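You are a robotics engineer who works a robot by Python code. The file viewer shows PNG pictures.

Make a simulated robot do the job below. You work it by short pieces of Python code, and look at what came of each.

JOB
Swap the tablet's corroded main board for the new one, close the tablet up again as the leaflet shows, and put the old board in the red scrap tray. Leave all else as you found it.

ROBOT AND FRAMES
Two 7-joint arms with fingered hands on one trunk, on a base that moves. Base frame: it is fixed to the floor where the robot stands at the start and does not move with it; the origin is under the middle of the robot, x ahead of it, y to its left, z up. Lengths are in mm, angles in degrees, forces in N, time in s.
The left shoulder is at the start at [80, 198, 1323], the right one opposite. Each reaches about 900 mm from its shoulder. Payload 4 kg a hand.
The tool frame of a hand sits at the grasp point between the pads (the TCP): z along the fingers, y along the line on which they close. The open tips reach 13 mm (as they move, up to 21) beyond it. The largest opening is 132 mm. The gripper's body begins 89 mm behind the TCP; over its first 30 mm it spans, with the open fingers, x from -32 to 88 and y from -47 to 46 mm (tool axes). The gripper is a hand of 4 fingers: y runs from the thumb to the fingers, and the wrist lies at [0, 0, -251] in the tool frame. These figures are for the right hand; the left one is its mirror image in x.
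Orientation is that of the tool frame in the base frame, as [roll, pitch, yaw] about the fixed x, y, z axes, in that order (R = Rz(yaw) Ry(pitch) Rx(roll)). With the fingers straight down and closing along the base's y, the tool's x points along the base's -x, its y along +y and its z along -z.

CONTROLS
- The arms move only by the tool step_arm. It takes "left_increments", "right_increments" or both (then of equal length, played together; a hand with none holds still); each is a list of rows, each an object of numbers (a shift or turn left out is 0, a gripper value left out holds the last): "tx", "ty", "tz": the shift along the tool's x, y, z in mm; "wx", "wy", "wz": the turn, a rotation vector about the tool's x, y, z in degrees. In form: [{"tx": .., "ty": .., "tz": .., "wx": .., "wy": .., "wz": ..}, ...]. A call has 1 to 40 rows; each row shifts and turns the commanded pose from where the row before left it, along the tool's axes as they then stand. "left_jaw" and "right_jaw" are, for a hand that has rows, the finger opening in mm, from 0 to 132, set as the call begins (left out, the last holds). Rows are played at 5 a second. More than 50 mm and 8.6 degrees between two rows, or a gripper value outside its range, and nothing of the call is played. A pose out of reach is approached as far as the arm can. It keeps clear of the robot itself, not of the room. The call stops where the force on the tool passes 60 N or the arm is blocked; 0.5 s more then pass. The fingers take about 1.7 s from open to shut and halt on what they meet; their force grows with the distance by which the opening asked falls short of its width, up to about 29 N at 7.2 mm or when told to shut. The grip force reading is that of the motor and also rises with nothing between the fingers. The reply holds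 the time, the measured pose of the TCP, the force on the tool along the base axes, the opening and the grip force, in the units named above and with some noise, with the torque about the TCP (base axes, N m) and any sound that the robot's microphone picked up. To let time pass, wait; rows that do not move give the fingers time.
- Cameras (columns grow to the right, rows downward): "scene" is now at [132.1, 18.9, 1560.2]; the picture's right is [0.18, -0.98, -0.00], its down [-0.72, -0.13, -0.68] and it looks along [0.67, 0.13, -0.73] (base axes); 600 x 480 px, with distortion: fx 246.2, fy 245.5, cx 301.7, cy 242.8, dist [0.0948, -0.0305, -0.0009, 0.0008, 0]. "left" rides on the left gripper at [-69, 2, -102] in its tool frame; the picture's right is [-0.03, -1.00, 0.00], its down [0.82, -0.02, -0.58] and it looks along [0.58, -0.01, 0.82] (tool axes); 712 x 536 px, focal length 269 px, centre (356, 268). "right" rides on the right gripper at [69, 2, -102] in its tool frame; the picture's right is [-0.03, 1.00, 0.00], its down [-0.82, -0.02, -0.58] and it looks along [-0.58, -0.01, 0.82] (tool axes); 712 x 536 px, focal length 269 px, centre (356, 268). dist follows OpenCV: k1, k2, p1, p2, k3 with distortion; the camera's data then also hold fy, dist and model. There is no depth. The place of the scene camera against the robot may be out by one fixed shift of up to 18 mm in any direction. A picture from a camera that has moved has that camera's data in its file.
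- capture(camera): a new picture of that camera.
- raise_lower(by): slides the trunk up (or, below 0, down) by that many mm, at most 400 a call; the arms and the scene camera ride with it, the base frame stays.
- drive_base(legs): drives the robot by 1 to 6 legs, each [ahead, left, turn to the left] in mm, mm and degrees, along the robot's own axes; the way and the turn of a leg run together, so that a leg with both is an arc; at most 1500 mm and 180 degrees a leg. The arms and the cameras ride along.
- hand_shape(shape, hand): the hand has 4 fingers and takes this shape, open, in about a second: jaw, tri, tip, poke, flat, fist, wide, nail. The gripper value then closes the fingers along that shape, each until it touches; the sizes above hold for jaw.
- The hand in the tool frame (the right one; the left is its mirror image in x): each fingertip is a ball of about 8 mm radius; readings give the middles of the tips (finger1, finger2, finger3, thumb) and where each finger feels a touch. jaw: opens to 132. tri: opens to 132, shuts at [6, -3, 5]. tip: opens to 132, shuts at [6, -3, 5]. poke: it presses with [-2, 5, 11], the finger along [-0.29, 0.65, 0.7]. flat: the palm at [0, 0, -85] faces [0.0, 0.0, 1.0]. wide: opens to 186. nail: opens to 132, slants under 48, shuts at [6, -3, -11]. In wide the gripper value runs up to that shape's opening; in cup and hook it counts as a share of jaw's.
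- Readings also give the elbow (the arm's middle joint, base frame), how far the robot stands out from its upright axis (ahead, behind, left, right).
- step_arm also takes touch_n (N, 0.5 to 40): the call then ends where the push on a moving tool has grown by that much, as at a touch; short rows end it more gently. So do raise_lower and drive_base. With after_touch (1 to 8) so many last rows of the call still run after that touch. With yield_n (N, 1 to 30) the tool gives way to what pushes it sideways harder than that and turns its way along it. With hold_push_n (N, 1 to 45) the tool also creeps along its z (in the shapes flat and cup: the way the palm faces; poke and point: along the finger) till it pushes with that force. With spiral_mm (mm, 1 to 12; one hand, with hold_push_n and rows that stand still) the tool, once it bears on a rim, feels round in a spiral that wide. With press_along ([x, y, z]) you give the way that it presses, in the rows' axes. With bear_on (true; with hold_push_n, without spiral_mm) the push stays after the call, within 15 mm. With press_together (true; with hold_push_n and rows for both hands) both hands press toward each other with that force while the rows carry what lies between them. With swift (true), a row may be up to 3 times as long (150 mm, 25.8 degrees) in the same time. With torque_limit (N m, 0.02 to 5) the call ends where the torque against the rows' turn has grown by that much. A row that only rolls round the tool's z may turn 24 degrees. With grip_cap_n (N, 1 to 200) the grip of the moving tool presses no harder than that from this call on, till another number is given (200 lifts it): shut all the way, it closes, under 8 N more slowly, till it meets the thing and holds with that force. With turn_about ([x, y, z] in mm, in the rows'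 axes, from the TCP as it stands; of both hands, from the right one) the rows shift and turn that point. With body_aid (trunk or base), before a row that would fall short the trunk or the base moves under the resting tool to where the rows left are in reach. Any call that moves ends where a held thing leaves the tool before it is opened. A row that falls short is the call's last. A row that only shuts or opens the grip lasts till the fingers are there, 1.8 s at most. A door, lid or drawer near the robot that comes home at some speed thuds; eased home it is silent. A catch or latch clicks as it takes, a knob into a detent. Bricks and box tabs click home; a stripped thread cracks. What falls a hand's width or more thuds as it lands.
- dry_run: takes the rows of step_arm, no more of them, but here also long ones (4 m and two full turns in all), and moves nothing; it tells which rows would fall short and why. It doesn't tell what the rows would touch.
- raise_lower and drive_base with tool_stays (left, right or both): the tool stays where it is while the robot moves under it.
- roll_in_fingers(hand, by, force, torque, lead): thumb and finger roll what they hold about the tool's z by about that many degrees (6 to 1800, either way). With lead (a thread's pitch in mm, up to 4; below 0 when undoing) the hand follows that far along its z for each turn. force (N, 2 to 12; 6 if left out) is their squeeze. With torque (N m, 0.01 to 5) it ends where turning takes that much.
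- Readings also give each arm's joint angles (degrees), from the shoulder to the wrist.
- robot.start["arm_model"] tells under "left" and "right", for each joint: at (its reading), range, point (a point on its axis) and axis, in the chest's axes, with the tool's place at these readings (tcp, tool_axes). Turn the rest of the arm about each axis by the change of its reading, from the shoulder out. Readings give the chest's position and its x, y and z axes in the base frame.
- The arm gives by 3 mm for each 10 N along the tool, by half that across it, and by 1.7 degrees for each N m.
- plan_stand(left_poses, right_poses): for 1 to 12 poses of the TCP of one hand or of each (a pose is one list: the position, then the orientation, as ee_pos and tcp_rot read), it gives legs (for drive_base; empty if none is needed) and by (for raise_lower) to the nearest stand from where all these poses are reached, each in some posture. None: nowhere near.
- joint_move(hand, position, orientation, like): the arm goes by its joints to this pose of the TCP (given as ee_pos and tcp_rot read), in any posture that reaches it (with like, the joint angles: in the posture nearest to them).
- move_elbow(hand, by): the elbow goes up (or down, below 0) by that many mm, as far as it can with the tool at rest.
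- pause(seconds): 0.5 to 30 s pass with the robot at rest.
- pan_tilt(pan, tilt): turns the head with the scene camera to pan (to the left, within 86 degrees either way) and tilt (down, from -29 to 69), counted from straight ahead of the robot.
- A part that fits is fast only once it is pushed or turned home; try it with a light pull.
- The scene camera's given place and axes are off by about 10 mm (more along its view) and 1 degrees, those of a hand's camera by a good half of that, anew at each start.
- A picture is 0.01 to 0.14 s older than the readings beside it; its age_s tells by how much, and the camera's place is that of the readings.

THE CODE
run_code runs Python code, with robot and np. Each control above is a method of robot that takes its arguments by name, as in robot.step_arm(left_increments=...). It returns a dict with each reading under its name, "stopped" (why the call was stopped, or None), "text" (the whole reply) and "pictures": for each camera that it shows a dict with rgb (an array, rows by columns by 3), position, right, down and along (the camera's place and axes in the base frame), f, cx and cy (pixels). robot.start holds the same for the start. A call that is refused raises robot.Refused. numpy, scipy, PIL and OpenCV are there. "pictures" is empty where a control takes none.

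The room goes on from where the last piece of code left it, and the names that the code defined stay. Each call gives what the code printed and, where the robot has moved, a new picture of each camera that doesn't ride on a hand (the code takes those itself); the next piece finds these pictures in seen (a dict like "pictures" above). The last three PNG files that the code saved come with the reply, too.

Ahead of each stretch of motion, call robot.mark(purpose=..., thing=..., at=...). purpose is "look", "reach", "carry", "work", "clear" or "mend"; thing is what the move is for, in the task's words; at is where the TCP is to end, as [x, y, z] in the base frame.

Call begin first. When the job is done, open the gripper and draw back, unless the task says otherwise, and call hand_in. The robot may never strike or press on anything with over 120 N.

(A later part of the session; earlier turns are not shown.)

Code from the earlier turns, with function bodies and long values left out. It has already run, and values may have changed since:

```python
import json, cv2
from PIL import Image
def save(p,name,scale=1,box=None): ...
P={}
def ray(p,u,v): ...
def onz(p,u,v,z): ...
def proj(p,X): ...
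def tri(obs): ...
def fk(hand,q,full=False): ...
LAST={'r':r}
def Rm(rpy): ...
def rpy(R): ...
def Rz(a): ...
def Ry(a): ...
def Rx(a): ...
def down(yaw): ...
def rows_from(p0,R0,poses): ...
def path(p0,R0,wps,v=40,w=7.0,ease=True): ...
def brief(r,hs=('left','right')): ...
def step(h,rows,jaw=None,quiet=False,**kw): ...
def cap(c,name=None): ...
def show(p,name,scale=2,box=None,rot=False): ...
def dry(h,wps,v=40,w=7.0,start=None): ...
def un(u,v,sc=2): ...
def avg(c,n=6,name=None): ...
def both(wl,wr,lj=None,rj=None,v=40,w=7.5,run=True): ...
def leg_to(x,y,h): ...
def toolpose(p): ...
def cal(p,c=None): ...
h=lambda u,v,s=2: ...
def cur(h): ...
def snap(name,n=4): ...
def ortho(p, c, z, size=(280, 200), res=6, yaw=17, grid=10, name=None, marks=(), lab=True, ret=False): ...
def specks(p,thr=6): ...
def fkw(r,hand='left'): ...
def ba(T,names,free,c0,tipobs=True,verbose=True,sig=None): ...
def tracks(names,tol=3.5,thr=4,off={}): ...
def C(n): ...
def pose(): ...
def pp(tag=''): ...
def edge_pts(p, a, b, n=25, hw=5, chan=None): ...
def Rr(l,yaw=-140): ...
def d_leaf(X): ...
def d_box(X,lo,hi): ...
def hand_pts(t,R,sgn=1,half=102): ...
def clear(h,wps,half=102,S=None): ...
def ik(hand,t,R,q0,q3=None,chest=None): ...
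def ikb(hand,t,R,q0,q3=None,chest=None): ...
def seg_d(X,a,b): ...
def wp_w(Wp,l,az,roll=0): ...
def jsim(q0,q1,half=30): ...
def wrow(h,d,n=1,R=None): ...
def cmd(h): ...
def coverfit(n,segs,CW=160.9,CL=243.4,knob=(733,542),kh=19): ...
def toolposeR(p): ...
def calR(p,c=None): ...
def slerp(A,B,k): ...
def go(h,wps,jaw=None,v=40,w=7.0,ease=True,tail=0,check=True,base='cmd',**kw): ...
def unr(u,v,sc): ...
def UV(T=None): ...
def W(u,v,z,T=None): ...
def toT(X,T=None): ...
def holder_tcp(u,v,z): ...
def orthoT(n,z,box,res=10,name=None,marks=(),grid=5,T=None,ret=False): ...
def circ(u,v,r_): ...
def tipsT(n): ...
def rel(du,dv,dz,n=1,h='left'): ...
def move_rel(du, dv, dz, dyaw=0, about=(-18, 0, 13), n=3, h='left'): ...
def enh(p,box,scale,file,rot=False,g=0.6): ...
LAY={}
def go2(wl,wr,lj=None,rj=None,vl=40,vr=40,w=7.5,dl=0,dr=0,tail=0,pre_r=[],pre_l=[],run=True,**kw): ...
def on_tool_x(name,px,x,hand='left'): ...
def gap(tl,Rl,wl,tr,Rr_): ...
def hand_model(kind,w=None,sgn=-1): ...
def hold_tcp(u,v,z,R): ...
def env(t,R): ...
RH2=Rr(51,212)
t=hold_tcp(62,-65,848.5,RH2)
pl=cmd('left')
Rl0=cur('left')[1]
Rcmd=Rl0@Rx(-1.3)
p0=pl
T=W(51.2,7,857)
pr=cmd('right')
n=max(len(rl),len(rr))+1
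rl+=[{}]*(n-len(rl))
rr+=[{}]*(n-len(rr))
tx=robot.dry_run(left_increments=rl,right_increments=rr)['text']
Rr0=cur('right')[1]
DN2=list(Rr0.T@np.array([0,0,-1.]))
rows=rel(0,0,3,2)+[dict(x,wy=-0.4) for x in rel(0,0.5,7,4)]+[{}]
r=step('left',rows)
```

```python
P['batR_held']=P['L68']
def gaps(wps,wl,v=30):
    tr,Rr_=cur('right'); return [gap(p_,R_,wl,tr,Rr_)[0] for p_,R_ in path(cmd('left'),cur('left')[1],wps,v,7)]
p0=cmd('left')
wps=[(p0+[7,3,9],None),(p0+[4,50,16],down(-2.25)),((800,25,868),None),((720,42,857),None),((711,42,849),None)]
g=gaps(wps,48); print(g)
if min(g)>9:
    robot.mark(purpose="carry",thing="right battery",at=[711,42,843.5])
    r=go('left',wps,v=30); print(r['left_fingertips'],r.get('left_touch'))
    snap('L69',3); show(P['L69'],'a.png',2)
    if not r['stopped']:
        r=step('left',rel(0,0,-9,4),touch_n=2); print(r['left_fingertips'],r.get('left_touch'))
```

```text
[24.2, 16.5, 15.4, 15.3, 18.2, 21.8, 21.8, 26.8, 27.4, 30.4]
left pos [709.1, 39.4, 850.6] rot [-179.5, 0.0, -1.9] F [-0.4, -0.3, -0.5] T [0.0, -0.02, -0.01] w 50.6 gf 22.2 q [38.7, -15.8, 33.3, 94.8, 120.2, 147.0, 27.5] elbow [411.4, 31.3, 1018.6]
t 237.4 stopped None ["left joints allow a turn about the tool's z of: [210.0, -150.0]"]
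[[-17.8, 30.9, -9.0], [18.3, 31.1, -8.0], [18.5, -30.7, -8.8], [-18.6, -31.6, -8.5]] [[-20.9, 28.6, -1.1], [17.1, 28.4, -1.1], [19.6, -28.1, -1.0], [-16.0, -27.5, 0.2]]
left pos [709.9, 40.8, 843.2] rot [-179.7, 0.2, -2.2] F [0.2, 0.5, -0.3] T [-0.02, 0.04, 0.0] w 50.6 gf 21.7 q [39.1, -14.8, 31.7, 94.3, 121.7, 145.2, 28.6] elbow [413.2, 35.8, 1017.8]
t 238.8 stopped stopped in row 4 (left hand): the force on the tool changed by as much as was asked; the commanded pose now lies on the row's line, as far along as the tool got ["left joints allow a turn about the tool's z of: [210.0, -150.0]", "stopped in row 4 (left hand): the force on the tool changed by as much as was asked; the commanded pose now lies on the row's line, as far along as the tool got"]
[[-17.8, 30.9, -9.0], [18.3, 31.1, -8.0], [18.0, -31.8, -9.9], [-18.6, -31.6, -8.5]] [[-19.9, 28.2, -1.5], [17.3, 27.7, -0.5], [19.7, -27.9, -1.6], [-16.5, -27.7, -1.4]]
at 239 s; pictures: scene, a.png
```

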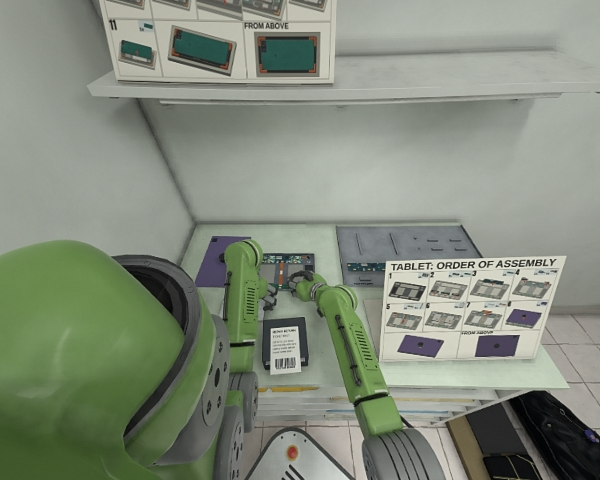

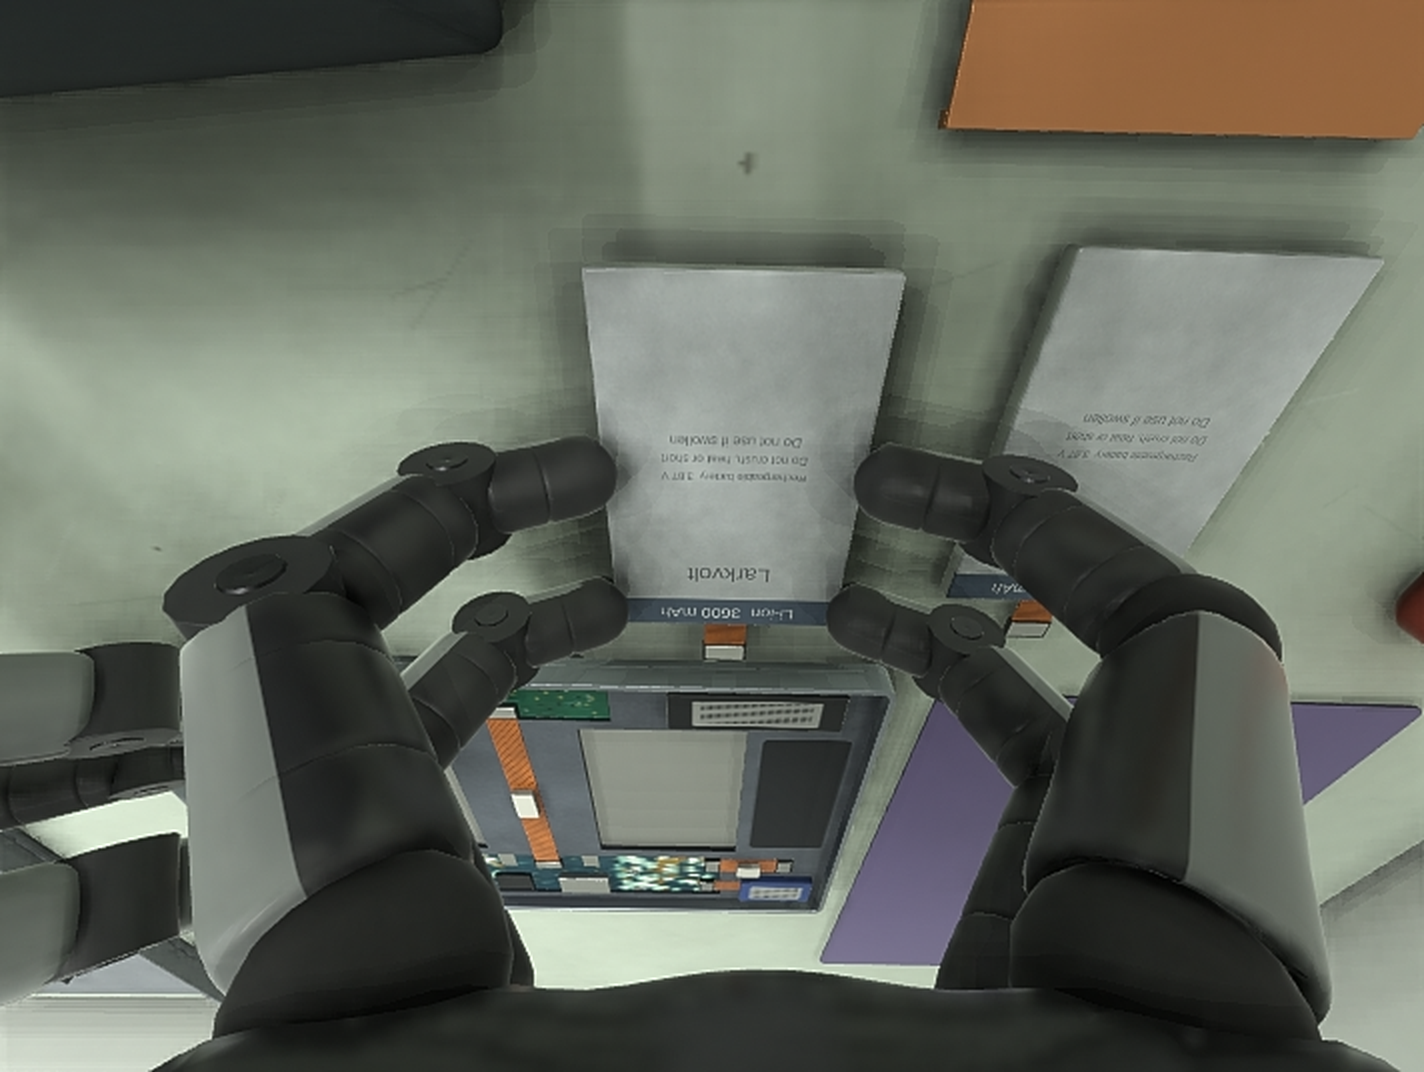

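```python
def crop(name,box,scale,g=0.75,step=10):
    p=P[name]; im=(np.clip(p['rgb'][box[1]:box[3],box[0]:box[2]].astype(float)/255,0,1)**g*255).astype(np.uint8)
    im=np.array(Image.fromarray(im).resize(((box[2]-box[0])*scale,(box[3]-box[1])*scale),Image.BICUBIC))
    for x in range(-(-box[0]//step)*step,box[2],step):
        X=int((x-box[0]+0.5)*scale); cv2.putText(im,str(x),(X-12,10),0,0.38,(255,255,0),1)
        for y in range(-(-box[1]//step)*step,box[3],step):
            cv2.drawMarker(im,(X,int((y-box[1]+0.5)*scale)),(255,0,0),cv2.MARKER_CROSS,5,1)
    for y in range(-(-box[1]//step)*step,box[3],step): cv2.putText(im,str(y),(0,int((y-box[1]+0.5)*scale)+4),0,0.38,(255,255,0),1)
    return im
Image.fromarray(crop('L36',(510,160,650,275),10)).save('a.png')
Image.fromarray(crop('L43',(420,85,610,245),7)).save('b.png')
Image.fromarray(crop('L36',(85,130,240,245),9)).save('c.png')
print(on_tool_x('L32',(452,465),-27),P['L32']['tips'][0],on_tool_x('L44',(541,459),-27),P['L44']['tips'][0])
```

```text
[-27.    48.38 -21.08] [-18.   30.8 -11.9] [-27.    34.22 -18.03] [-17.9  14.  -11.2]
at 239 s; pictures: a.png, b.png, c.png
```

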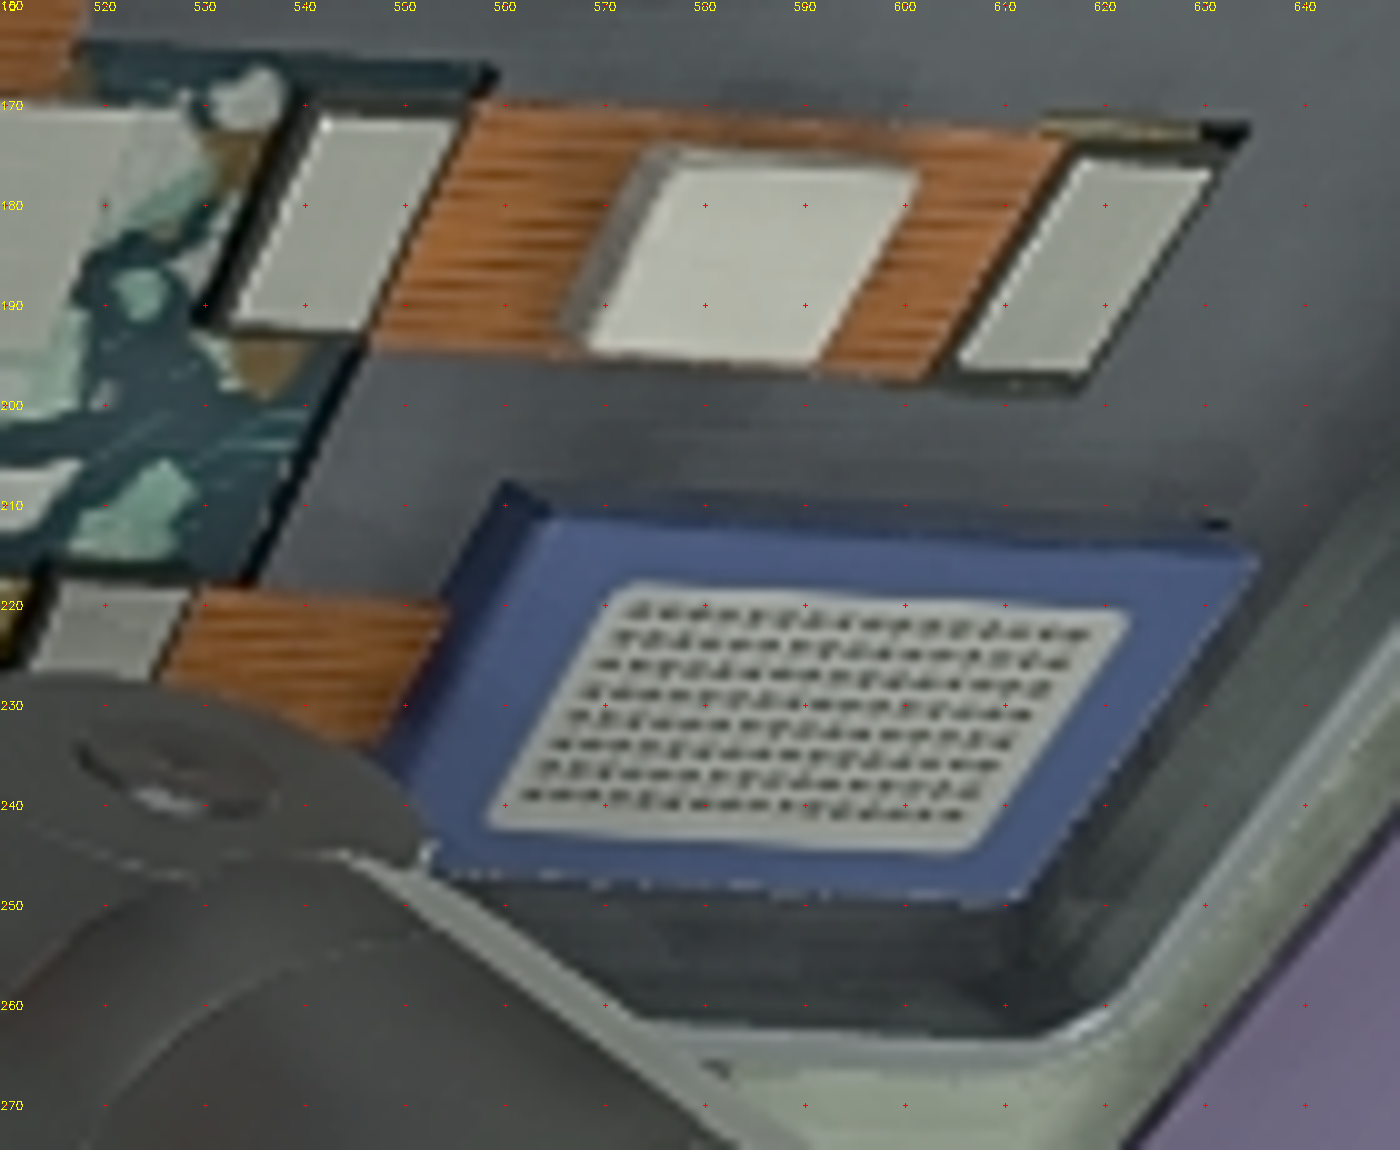

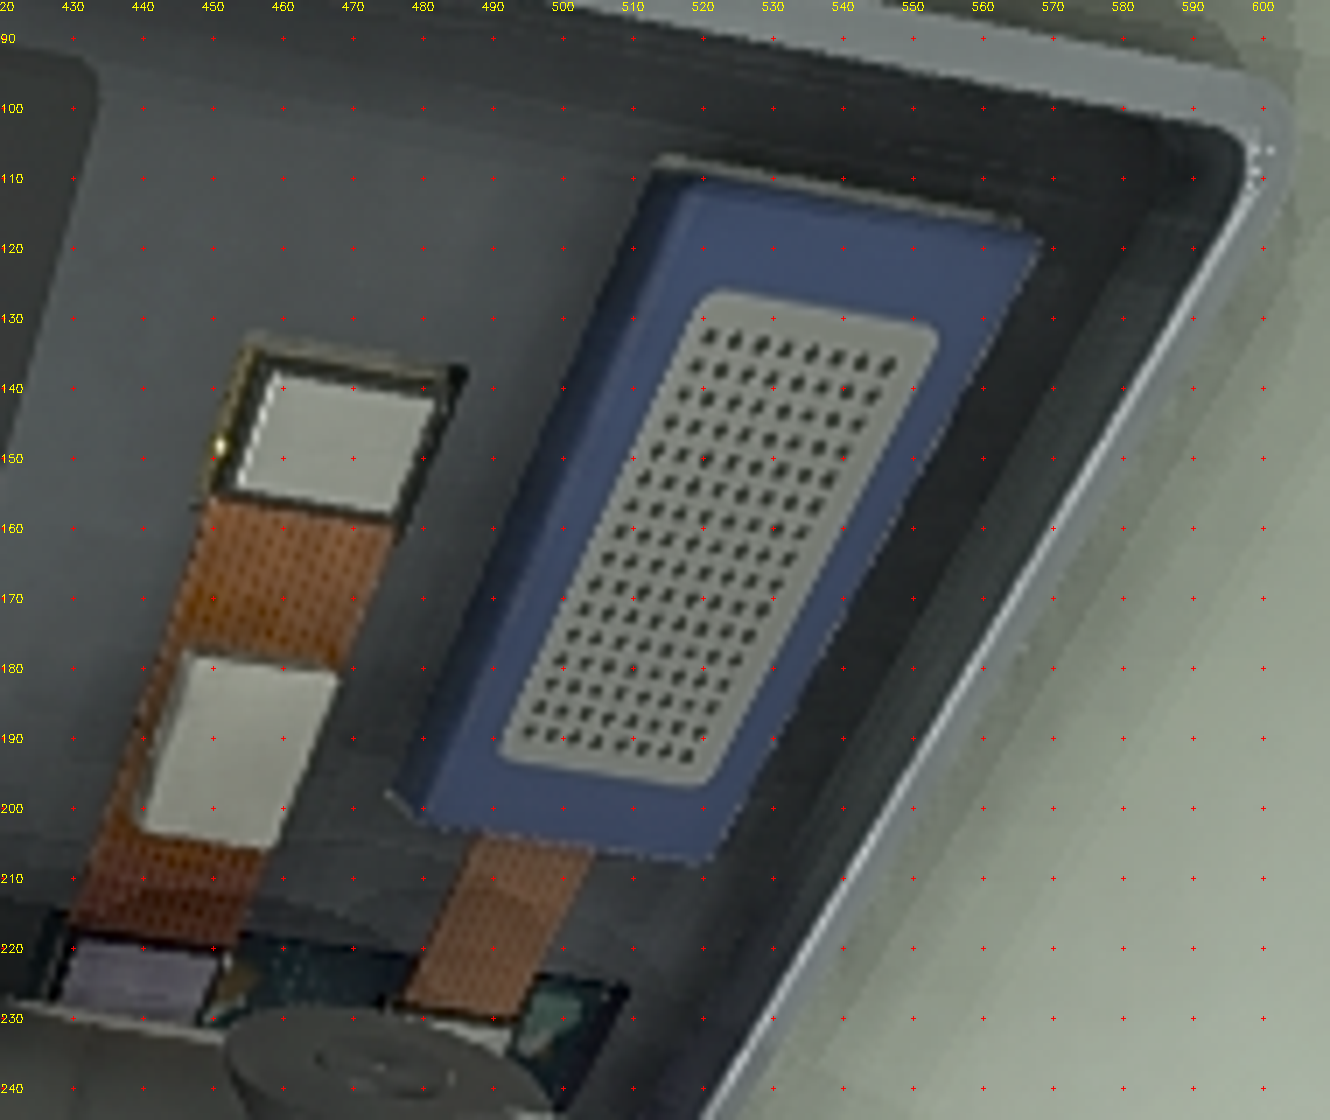

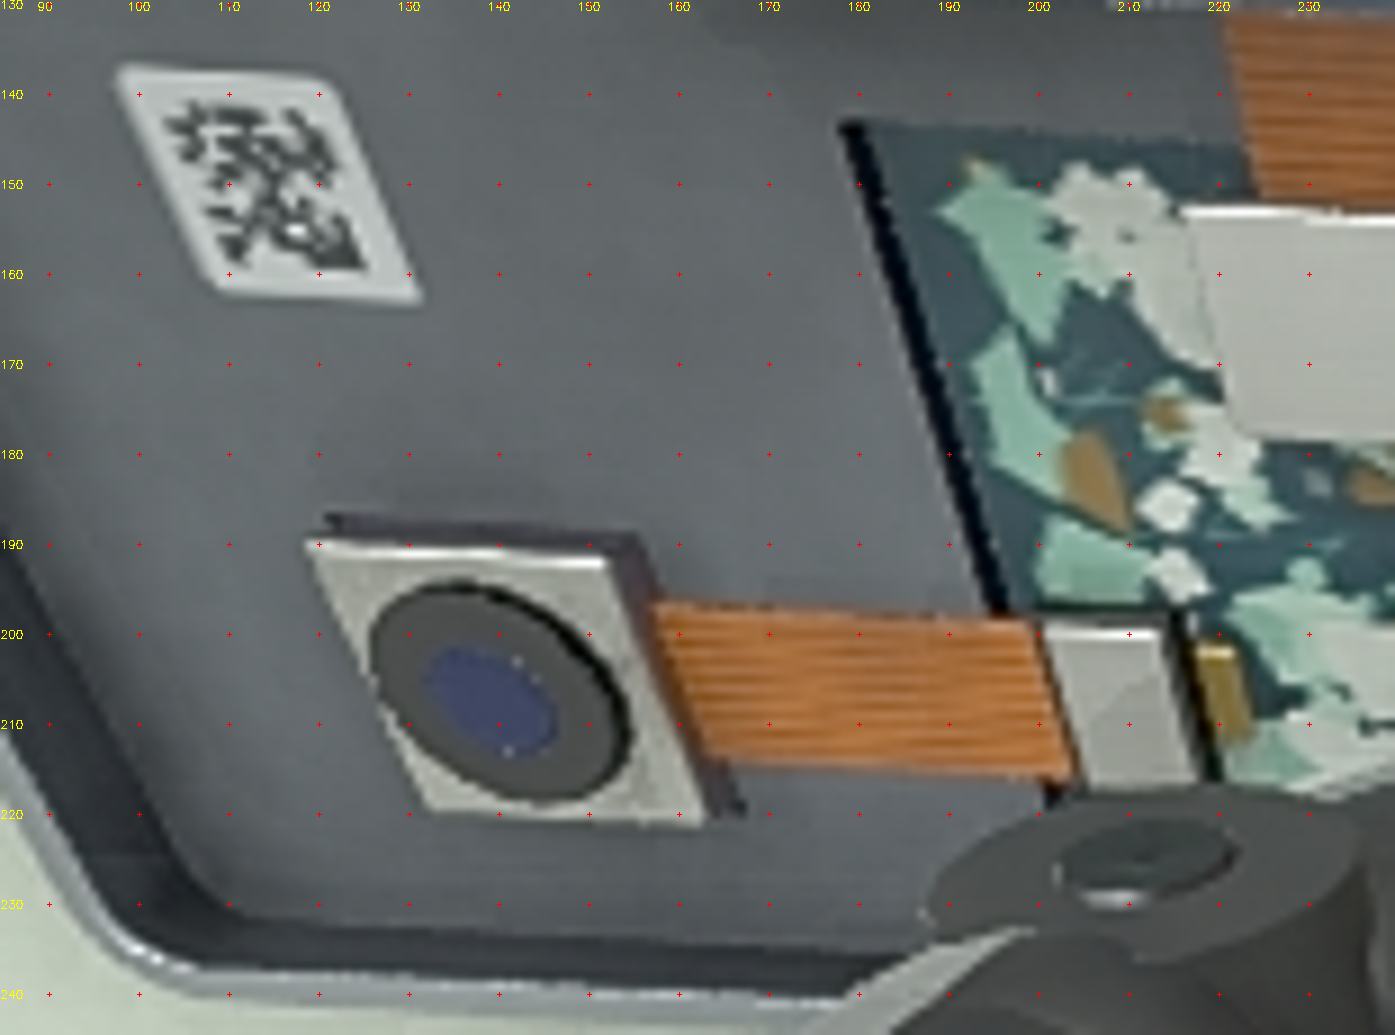

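```python
def vh(name,bot,top,zb=845):
    q=C(name); B=onz(q,*bot,zb); hs=np.linspace(0,8,161); pr=proj(q,B+np.outer(hs,[0,0,1])); e=np.linalg.norm(pr-np.array(top),axis=1); i=e.argmin()
    return toT(B).round(1),round(hs[i],2),round(e[i],2)
print('speaker',vh('L36',(560.3,207.8),(564,211.5)),vh('L43',(475,197.5),(480.5,201.8)))
print('block',vh('L36',(574.5,174),(577.2,176.2),846.5))
print('camera',vh('L36',(155.2,189.2),(152,192)),vh('L36',(167.3,219.5),(163.3,221.3)))
print('rim',vh('L36',(110,232),(104.5,236.8)))
a,b=C('L36'),C('L43')
pts={'sock':((633.8,172),(456,132.5)),'pocket':((559,166.3),(427.8,214.8)),
'blk1':((577.2,176.2),(440.2,203.5)),'blk2':((601.5,177),(446.3,178.5)),'blk3':((591.5,196.2),(468,181)),'blk4':((568,194.8),(458.5,206)),
'spk1':((564,211.5),(480.5,201.8)),'spk2':((635.3,215),(519,111.5)),'spk3':((611.5,249.3),(568.3,118.5)),
'conL1':((617.5,175.3),(453,154)),'conL2':((631,176.5),(458.7,137.3)),'conL3':((617,196.8),(482,141.5)),'conL4':((605,196.3),(475.5,158)),
'rib1':((556.5,169.7),(429.8,216.5)),'rib2':((546,194.3),(453,219.5)),'rib3':((615.7,173.3),(449.5,155.3)),'rib4':((602,197.7),(476,159.8)),
'tab1':((529.5,218.5),(477.3,227.3))}
for k,(p1,p2) in pts.items():
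    X,e=tri([(a,*p1),(b,*p2)]); print(k,toT(X).round(1),e)
```

```text
speaker (array([-83.3,  56.4, 845. ]), np.float64(2.95), np.float64(1.09)) (array([-84. ,  55.3, 845. ]), np.float64(5.05), np.float64(0.93))
block (array([-80.6,  41.8, 846.5]), np.float64(1.85), np.float64(0.9))
camera (array([ 89.6,  58.6, 845. ]), np.float64(2.45), np.float64(0.92)) (array([ 89.3,  72.5, 845. ]), np.float64(2.6), np.float64(0.93))
rim (array([118.5,  80.6, 845. ]), np.float64(3.7), np.float64(1.18))
sock [-105.    39.8  844.7] [0.2, 0.2]
pocket [-74.1  39.4 845. ] [0.2, 0.2]
blk1 [-80.7  41.7 848.1] [0.4, 0.4]
blk2 [-90.2  41.2 848. ] [0.7, 0.7]
blk3 [-90.5  49.1 848.2] [0.5, 0.5]
blk4 [-80.8  49.1 848.3] [0.4, 0.4]
spk1 [-83.4  56.8 847.6] [0.1, 0.1]
spk2 [-114.1   56.4  847.8] [0.1, 0.1]
spk3 [-114.6   73.6  847.5] [0.2, 0.2]
conL1 [-98.3  41.1 845.7] [0.3, 0.3]
conL2 [-103.8   41.1  845.8] [0.4, 0.4]
conL3 [-103.7   49.7  845.5] [0.3, 0.3]
conL4 [-98.2  49.6 845.9] [0.4, 0.4]
rib1 [-73.6  40.5 845.2] [0.4, 0.4]
rib2 [-73.8  50.3 845.5] [0.4, 0.4]
rib3 [-97.6  40.4 845.2] [0.5, 0.5]
rib4 [-97.6  50.2 845.6] [0.5, 0.5]
tab1 [-71.9  61.6 845.4] [0.3, 0.3]
at 239 s; pictures: none, as the robot has not moved
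```

```python
def linecut(obs,ax):
    # obs: [(cam,px)], a line parallel to the other axis; returns (coord, z)
    A=[];b=[]
    for q,px in obs:
        p0=toT(onz(q,*px,845)); p1=toT(onz(q,*px,855)); s=(p1[ax]-p0[ax])/10; A.append([1,-s]); b.append(p0[ax])
    x=np.linalg.lstsq(np.array(A),np.array(b),rcond=None)[0]; return round(x[0],1),round(845+x[1],1)
print('far rim inner top',linecut([(a,(595,262.3)),(b,(570,154.5))],1))
print('far rim outer top',linecut([(a,(595,266.0)),(b,(574,157))],1))
print('speaker far edge',linecut([(a,(590,248.6)),(b,(548,156.5))],1))
print('speaker near edge',linecut([(a,(600,213.4)),(b,(500,155))],1))
print('left rim inner top',linecut([(a,(635,245)),(b,(540,92))],0))
print('speaker left edge',linecut([(a,(624,232)),(b,(545,115))],0))
Image.fromarray(crop('L57',(370,295,480,375),12)).save('a.png')
Image.fromarray(crop('L54',(380,0,510,130),9)).save('b.png')
```

```text
far rim inner top (np.float64(84.2), np.float64(842.9))
far rim outer top (np.float64(87.1), np.float64(841.7))
speaker far edge (np.float64(76.6), np.float64(842.9))
speaker near edge (np.float64(58.0), np.float64(844.6))
left rim inner top (np.float64(-119.8), np.float64(850.9))
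speaker left edge (np.float64(-114.4), np.float64(847.9))
at 239 s; pictures: a.png, b.png
```

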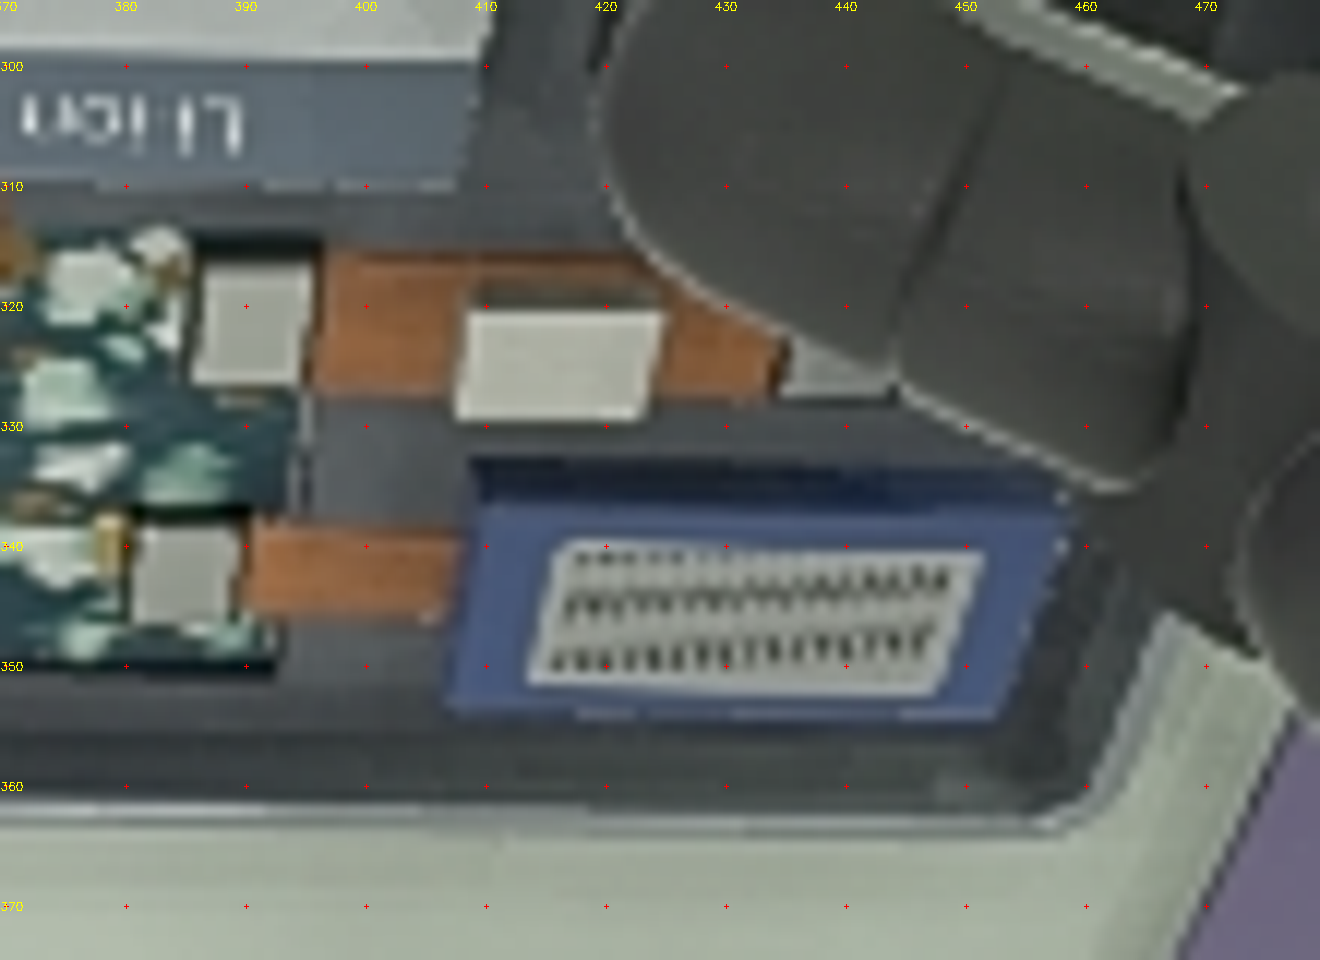

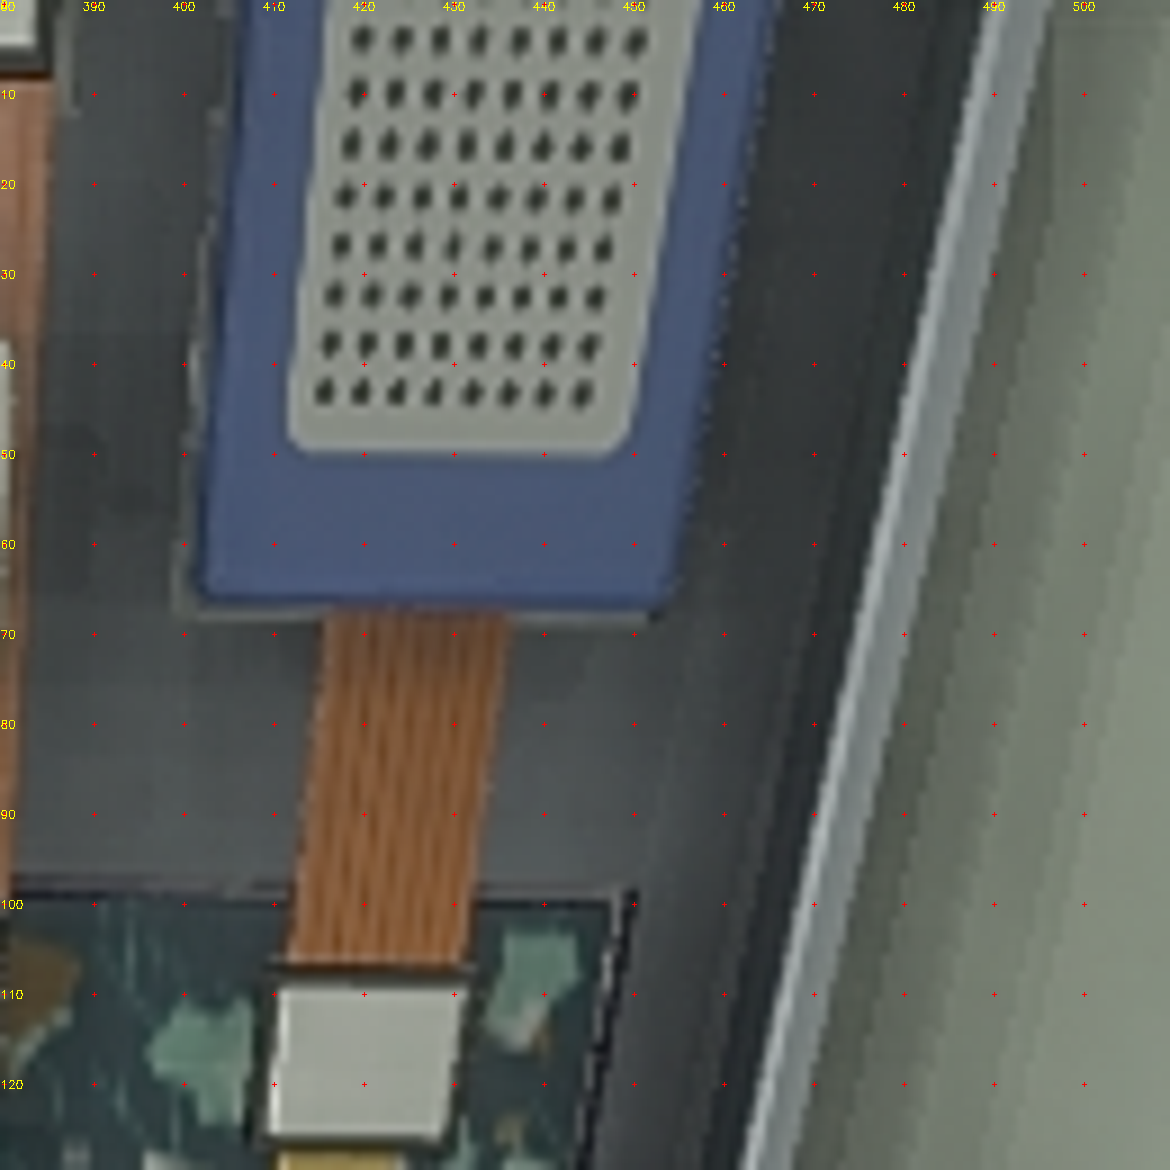

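```python
LAY['batR']=(cmd('left'),cur('left')[1])
T=W(0,9.5,856); p0=cmd('left')
wps=[(p0+[0,0,14],None),(p0+[25,2,28],None),((820,12,874),None),(T+[-2,6,8],None),(T,down(-2.25))]
g=gaps(wps,20,40); print(g, gaps([(T,None),(T-[0,0,14],None)],8)[-1])
if min(g)>9:
    robot.mark(purpose="clear",thing="right battery",at=list(p0+[0,0,10]))
    r=step('left',rel(0,0,1.5,1)+rel(0,0,3,1)+rel(0,0,9,1),jaw=55,grip_cap_n=200)
    snap('L70',2)
    robot.mark(purpose="reach",thing="long flex",at=list(W(0,9.5,842.5)))
    r=go('left',wps[1:],v=36,jaw=14,tail=1)
    snap('L71'); print(tipsT('L71')); show(P['L71'],'a.png',2)
    orthoT('L71',848.2,(-50,50,-75,80),7,'c.png',grid=10)
```

```text
[38.7, 40.0, 34.9, 31.7, 27.4, 22.6, 19.0] 18.4
left pos [710.0, 41.0, 857.1] rot [-179.6, 0.1, -2.0] F [1.0, -0.7, -0.1] T [0.0, -0.01, 0.01] w 54.1 gf 0.1 q [39.0, -16.2, 35.2, 94.2, 118.4, 149.2, 25.5] elbow [417.1, 35.7, 1021.6]
t 239.9 stopped None ["left joints allow a turn about the tool's z of: [210.0, -160.0]"]
left pos [851.1, -37.4, 856.6] rot [179.8, 0.0, -2.6] F [0.4, 0.0, 0.0] T [0.0, 0.0, 0.03] w 13.9 gf 0.0 q [29.7, 17.6, 18.8, 70.1, 129.5, 135.5, 44.9] elbow [551.1, 7.4, 1055.5]
t 241.9 stopped None ["left joints allow a turn about the tool's z of: [230.0, -130.0]"]
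[[ 16.12 -10.2  867.6 ]
 [ 16.3   25.7  867.7 ]
 [-13.61  25.66 868.8 ]
 [-13.69 -10.55 868.  ]]
at 242 s; pictures: scene, a.png, c.png
```

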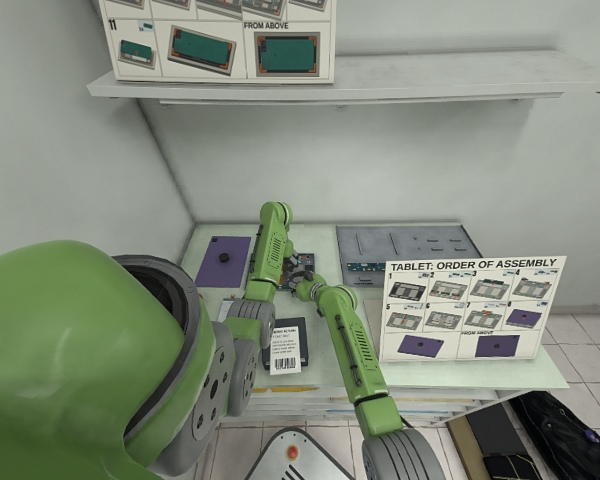

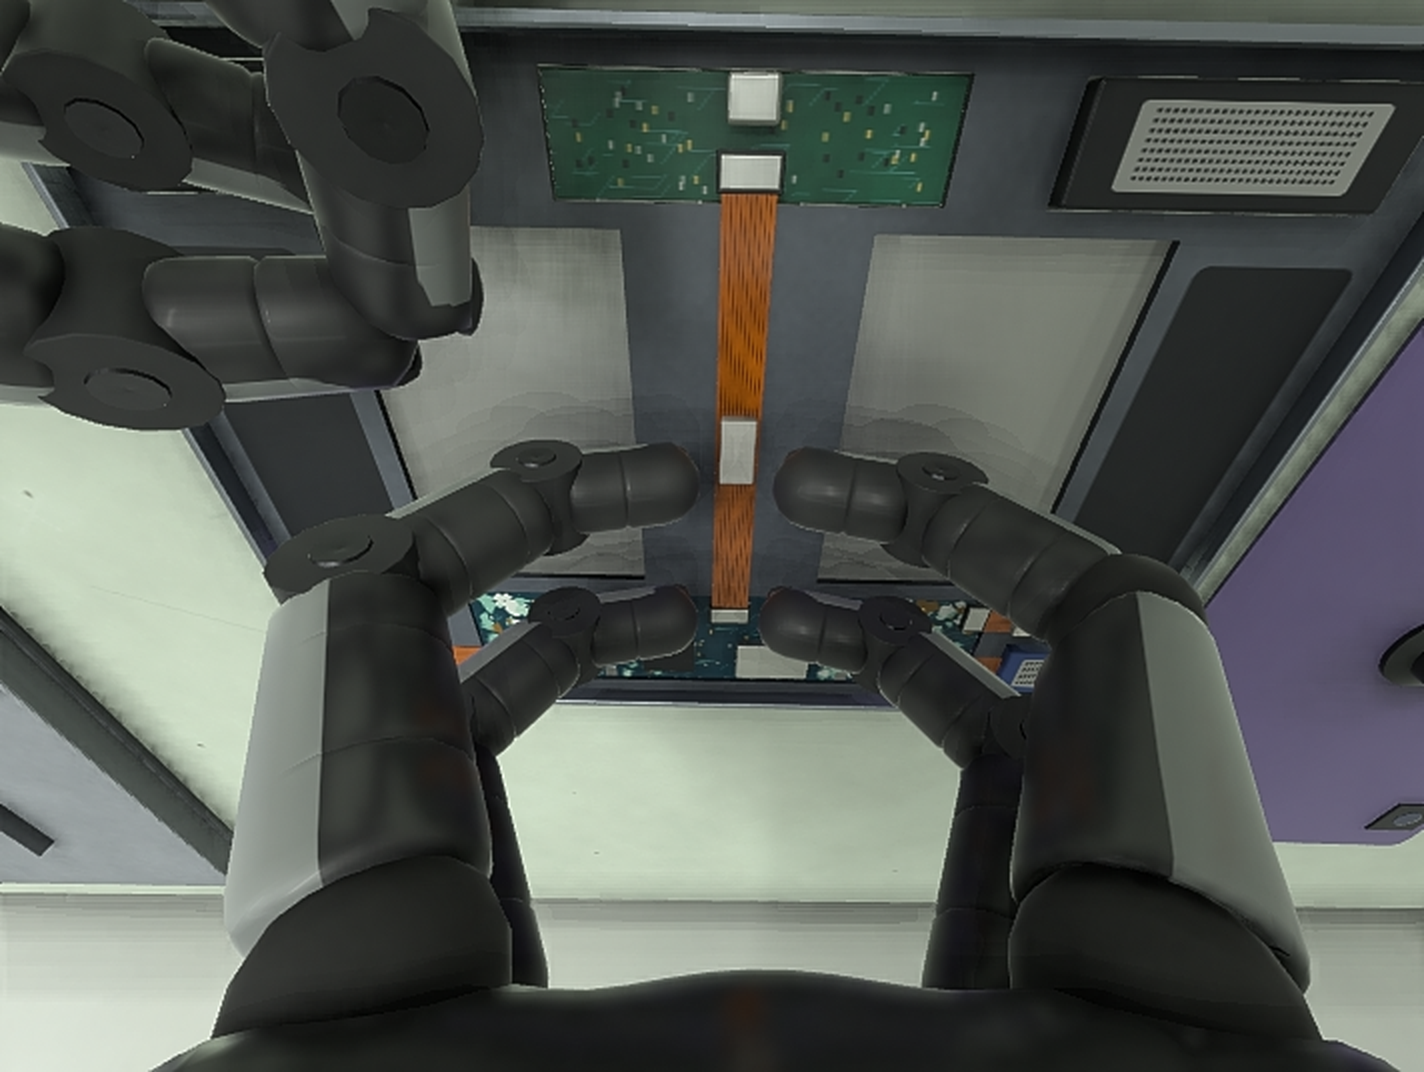

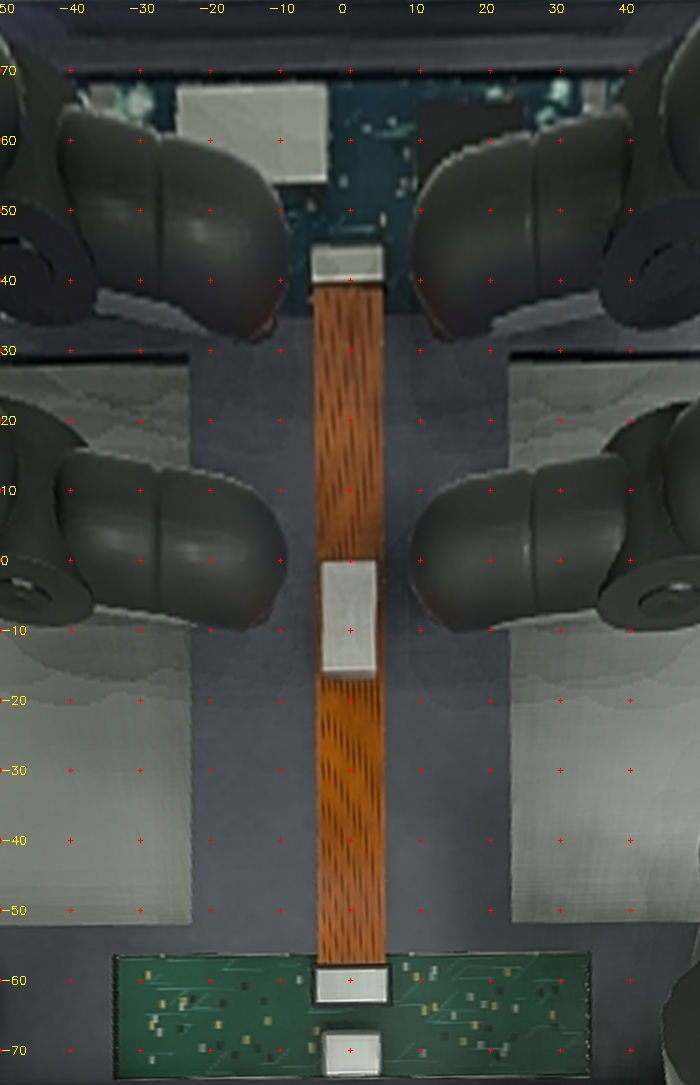

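```python
P['long_ref']=P['L71']
r=step('left',rel(-1.2,1.2,-11,2))
r=step('left',[{}]*5,hold_push_n=3); print(r['left_fingertips'],r.get('left_touch'))
r=step('left',[{}]*3,jaw=0,hold_push_n=3,grip_cap_n=14); print(r['left_fingertips'],r.get('left_touch'))
snap('L72',2); print(tipsT('L72'))
tc=r.get('left_touch')
if tc and tc[0] is not None and tc[3] is not None:
    robot.mark(purpose="work",thing="long flex",at=list(W(0,9.5,850)))
    r=step('left',rel(0,0,3,2)+rel(0,0,5,3)+[{}]); print(r['left_fingertips'],r.get('left_touch'))
snap('L73'); print(tipsT('L73')); show(P['L73'],'a.png',2)
```

```text
left pos [853.6, -34.1, 845.4] rot [179.8, 0.0, -2.5] F [-0.4, 0.2, 0.5] T [0.05, 0.01, 0.0] w 13.8 gf 0.0 q [30.1, 18.4, 16.9, 69.3, 131.8, 132.1, 46.9] elbow [548.7, 5.8, 1054.1]
t 242.7 stopped None ["left joints allow a turn about the tool's z of: [230.0, -120.0]"]
left pos [854.4, -32.6, 841.9] rot [179.8, -0.1, -2.5] F [-1.3, 0.6, 4.8] T [-0.01, 0.07, 0.01] w 14.0 gf 0.1 q [30.1, 18.6, 16.3, 69.1, 132.5, 131.0, 47.6] elbow [552.3, 5.4, 1056.1]
t 243.9 stopped None ["left joints allow a turn about the tool's z of: [230.0, -120.0]"]
[[-18.0, 15.1, -10.8], [17.9, 15.1, -11.0], [17.7, -14.8, -12.2], [-18.5, -14.7, -11.3]] [[-17.8, 15.1, -2.8], [18.1, 14.3, -3.2], [17.9, -15.2, -1.8], [-18.3, -14.7, -3.7]]
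left pos [852.4, -35.0, 842.5] rot [179.7, -0.2, -2.5] F [0.8, -1.2, 2.0] T [0.01, -0.01, 0.11] w 4.5 gf 14.2 q [30.0, 18.5, 16.4, 69.3, 132.5, 131.1, 47.7] elbow [552.3, 5.4, 1056.1]
t 245.0 stopped None ["left joints allow a turn about the tool's z of: [230.0, -120.0]"]
[[-17.8, 10.8, -10.5], [18.0, 11.5, -11.1], [18.5, -10.2, -10.8], [-17.6, -8.3, -11.9]] [[-20.1, 4.8, -5.1], [15.8, 6.3, -2.8], [21.2, -5.1, -2.7], [-16.6, -3.5, -5.3]]
[[  9.62  -7.02 852.68]
 [ 10.51  28.77 853.31]
 [-11.19  29.39 852.94]
 [ -9.49  -6.72 854.01]]
left pos [853.1, -33.6, 849.9] rot [179.8, -0.1, -2.5] F [-0.1, 0.2, 0.5] T [-0.02, 0.01, 0.03] w 0.0 gf 13.6 q [30.1, 18.0, 17.7, 69.7, 131.0, 133.3, 46.0] elbow [555.3, 7.4, 1056.1]
t 246.4 stopped None ["left joints allow a turn about the tool's z of: [230.0, -120.0]", 'heard: pop']
[[-17.8, 9.9, -10.7], [17.9, 6.3, -11.6], [17.3, -4.5, -12.1], [-18.0, -8.1, -11.2]] [[-16.4, 3.7, -2.9], None, None, [-16.8, -4.0, -4.7]]
[[  6.66  -6.95 859.43]
 [  3.22  28.77 860.24]
 [ -7.58  28.22 860.71]
 [-11.34  -7.07 859.87]]
at 246 s; pictures: scene, a.png
```

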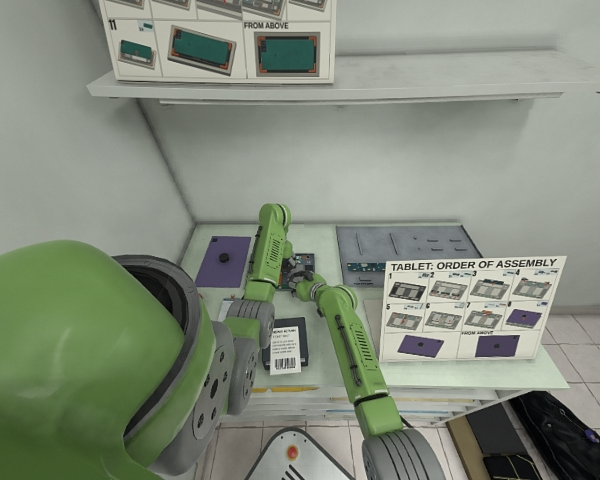

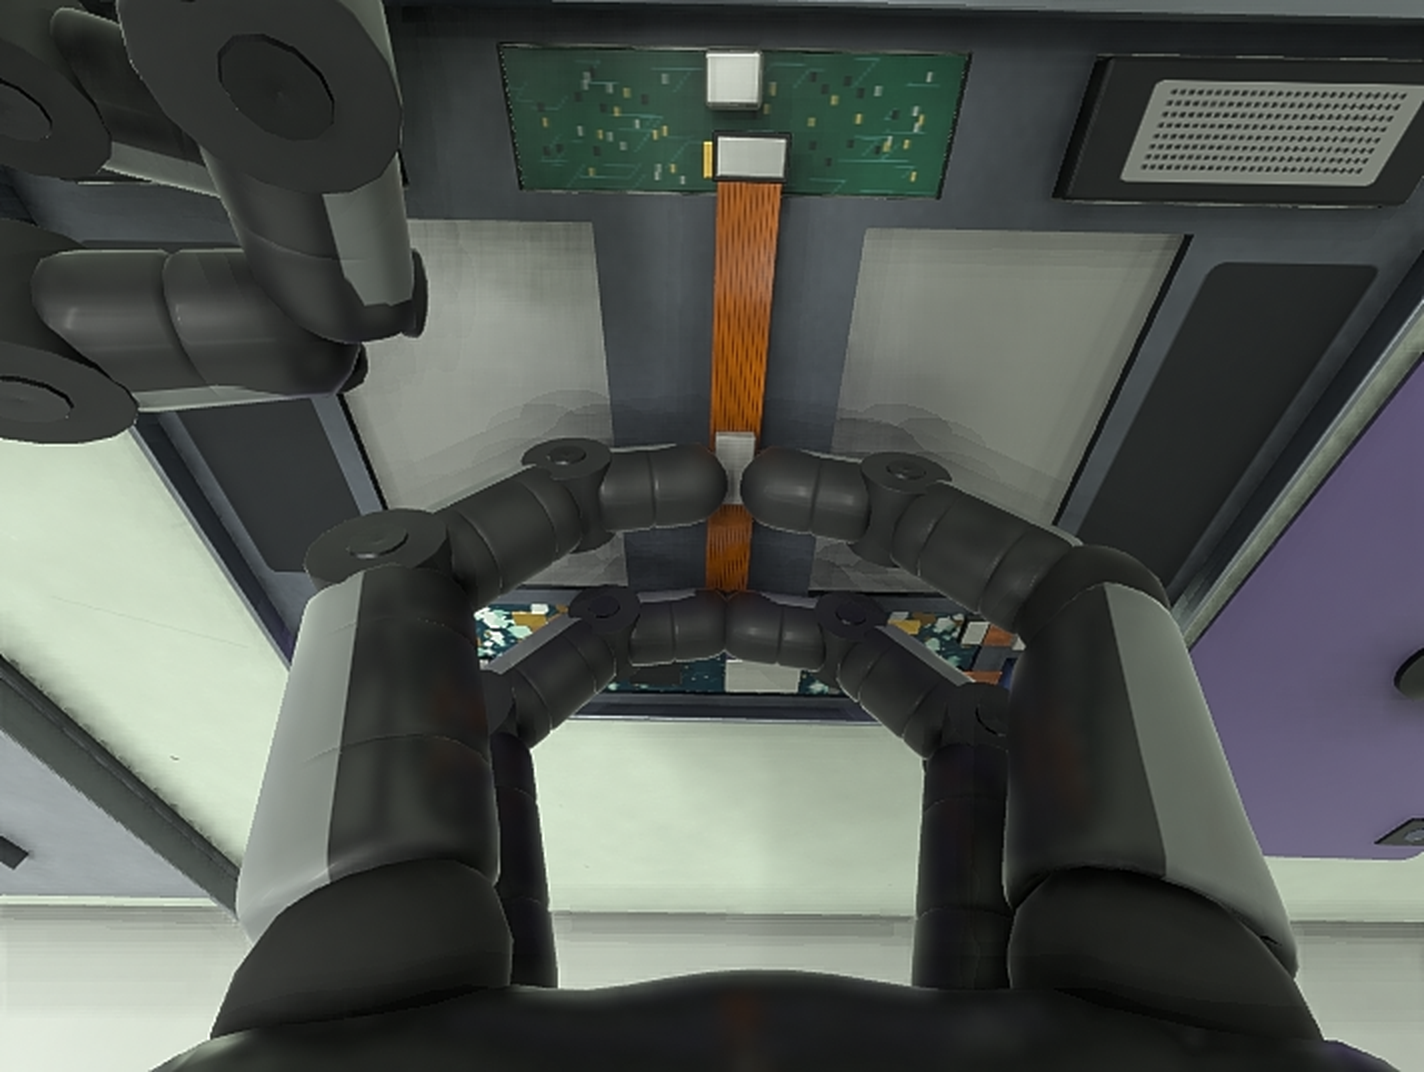

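```python
P['long_held']=P['L73']
p0=cmd('left')
wps=[(p0+[0,8,11],None),((825,35,872),down(-12)),((700,88,872),down(-50)),((560,94,858),down(-89)),((533,92,847),down(-92.25))]
g=gaps(wps,8,34); print(g)
if min(g)>9:
    robot.mark(purpose="carry",thing="long flex",at=[533,92,839])
    r=go('left',wps,v=36,w=8); print(r['left_fingertips'],r.get('left_touch'))
    if not r['stopped']:
        r=step('left',rel(0,0,-12,5),touch_n=1.2); print(r['left_fingertips'],r.get('left_touch'))
    snap('L74',3); show(P['L74'],'a.png',2)
```

```text
[26.8, 36.2, 48.9, 59.8, 66.1, 69.2, 75.0, 87.0, 102.8, 120.6, 136.1, 145.2, 150.6, 159.8, 172.1, 182.8, 188.9]
left pos [531.8, 89.2, 846.1] rot [-179.9, 0.1, -91.9] F [-0.6, 0.2, 0.6] T [-0.01, 0.0, 0.0] w 0.0 gf 14.4 q [57.5, -55.4, 43.8, 114.9, 133.3, 129.5, -68.3] elbow [244.4, -13.6, 1061.8]
t 250.7 stopped None ["left joints allow a turn about the tool's z of: [40.0, -250.0]"]
[[-17.8, 9.9, -10.7], [17.9, 6.3, -11.6], [17.3, -4.5, -12.1], [-18.0, -8.1, -11.2]] [[-16.8, 4.3, -2.7], None, None, [-16.8, -3.5, -3.6]]
left pos [532.3, 91.5, 839.4] rot [-179.9, 0.1, -91.9] F [-0.8, -1.1, 1.3] T [0.01, -0.01, 0.03] w 0.0 gf 13.7 q [57.8, -54.7, 42.8, 114.4, 134.1, 128.2, -67.7] elbow [247.6, -14.8, 1058.6]
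t 252.0 stopped stopped in row 4 (left hand): the force on the tool changed by as much as was asked; the commanded pose now lies on the row's line, as far along as the tool got ["left joints allow a turn about the tool's z of: [40.0, -250.0]", "stopped in row 4 (left hand): the force on the tool changed by as much as was asked; the commanded pose now lies on the row's line, as far along as the tool got"]
[[-18.4, 10.2, -9.6], [17.9, 6.3, -11.6], [17.3, -4.5, -12.1], [-18.0, -8.1, -11.2]] [[-17.3, 4.6, -2.7], None, None, [-17.1, -2.7, -4.4]]
at 252 s; pictures: scene, a.png
```

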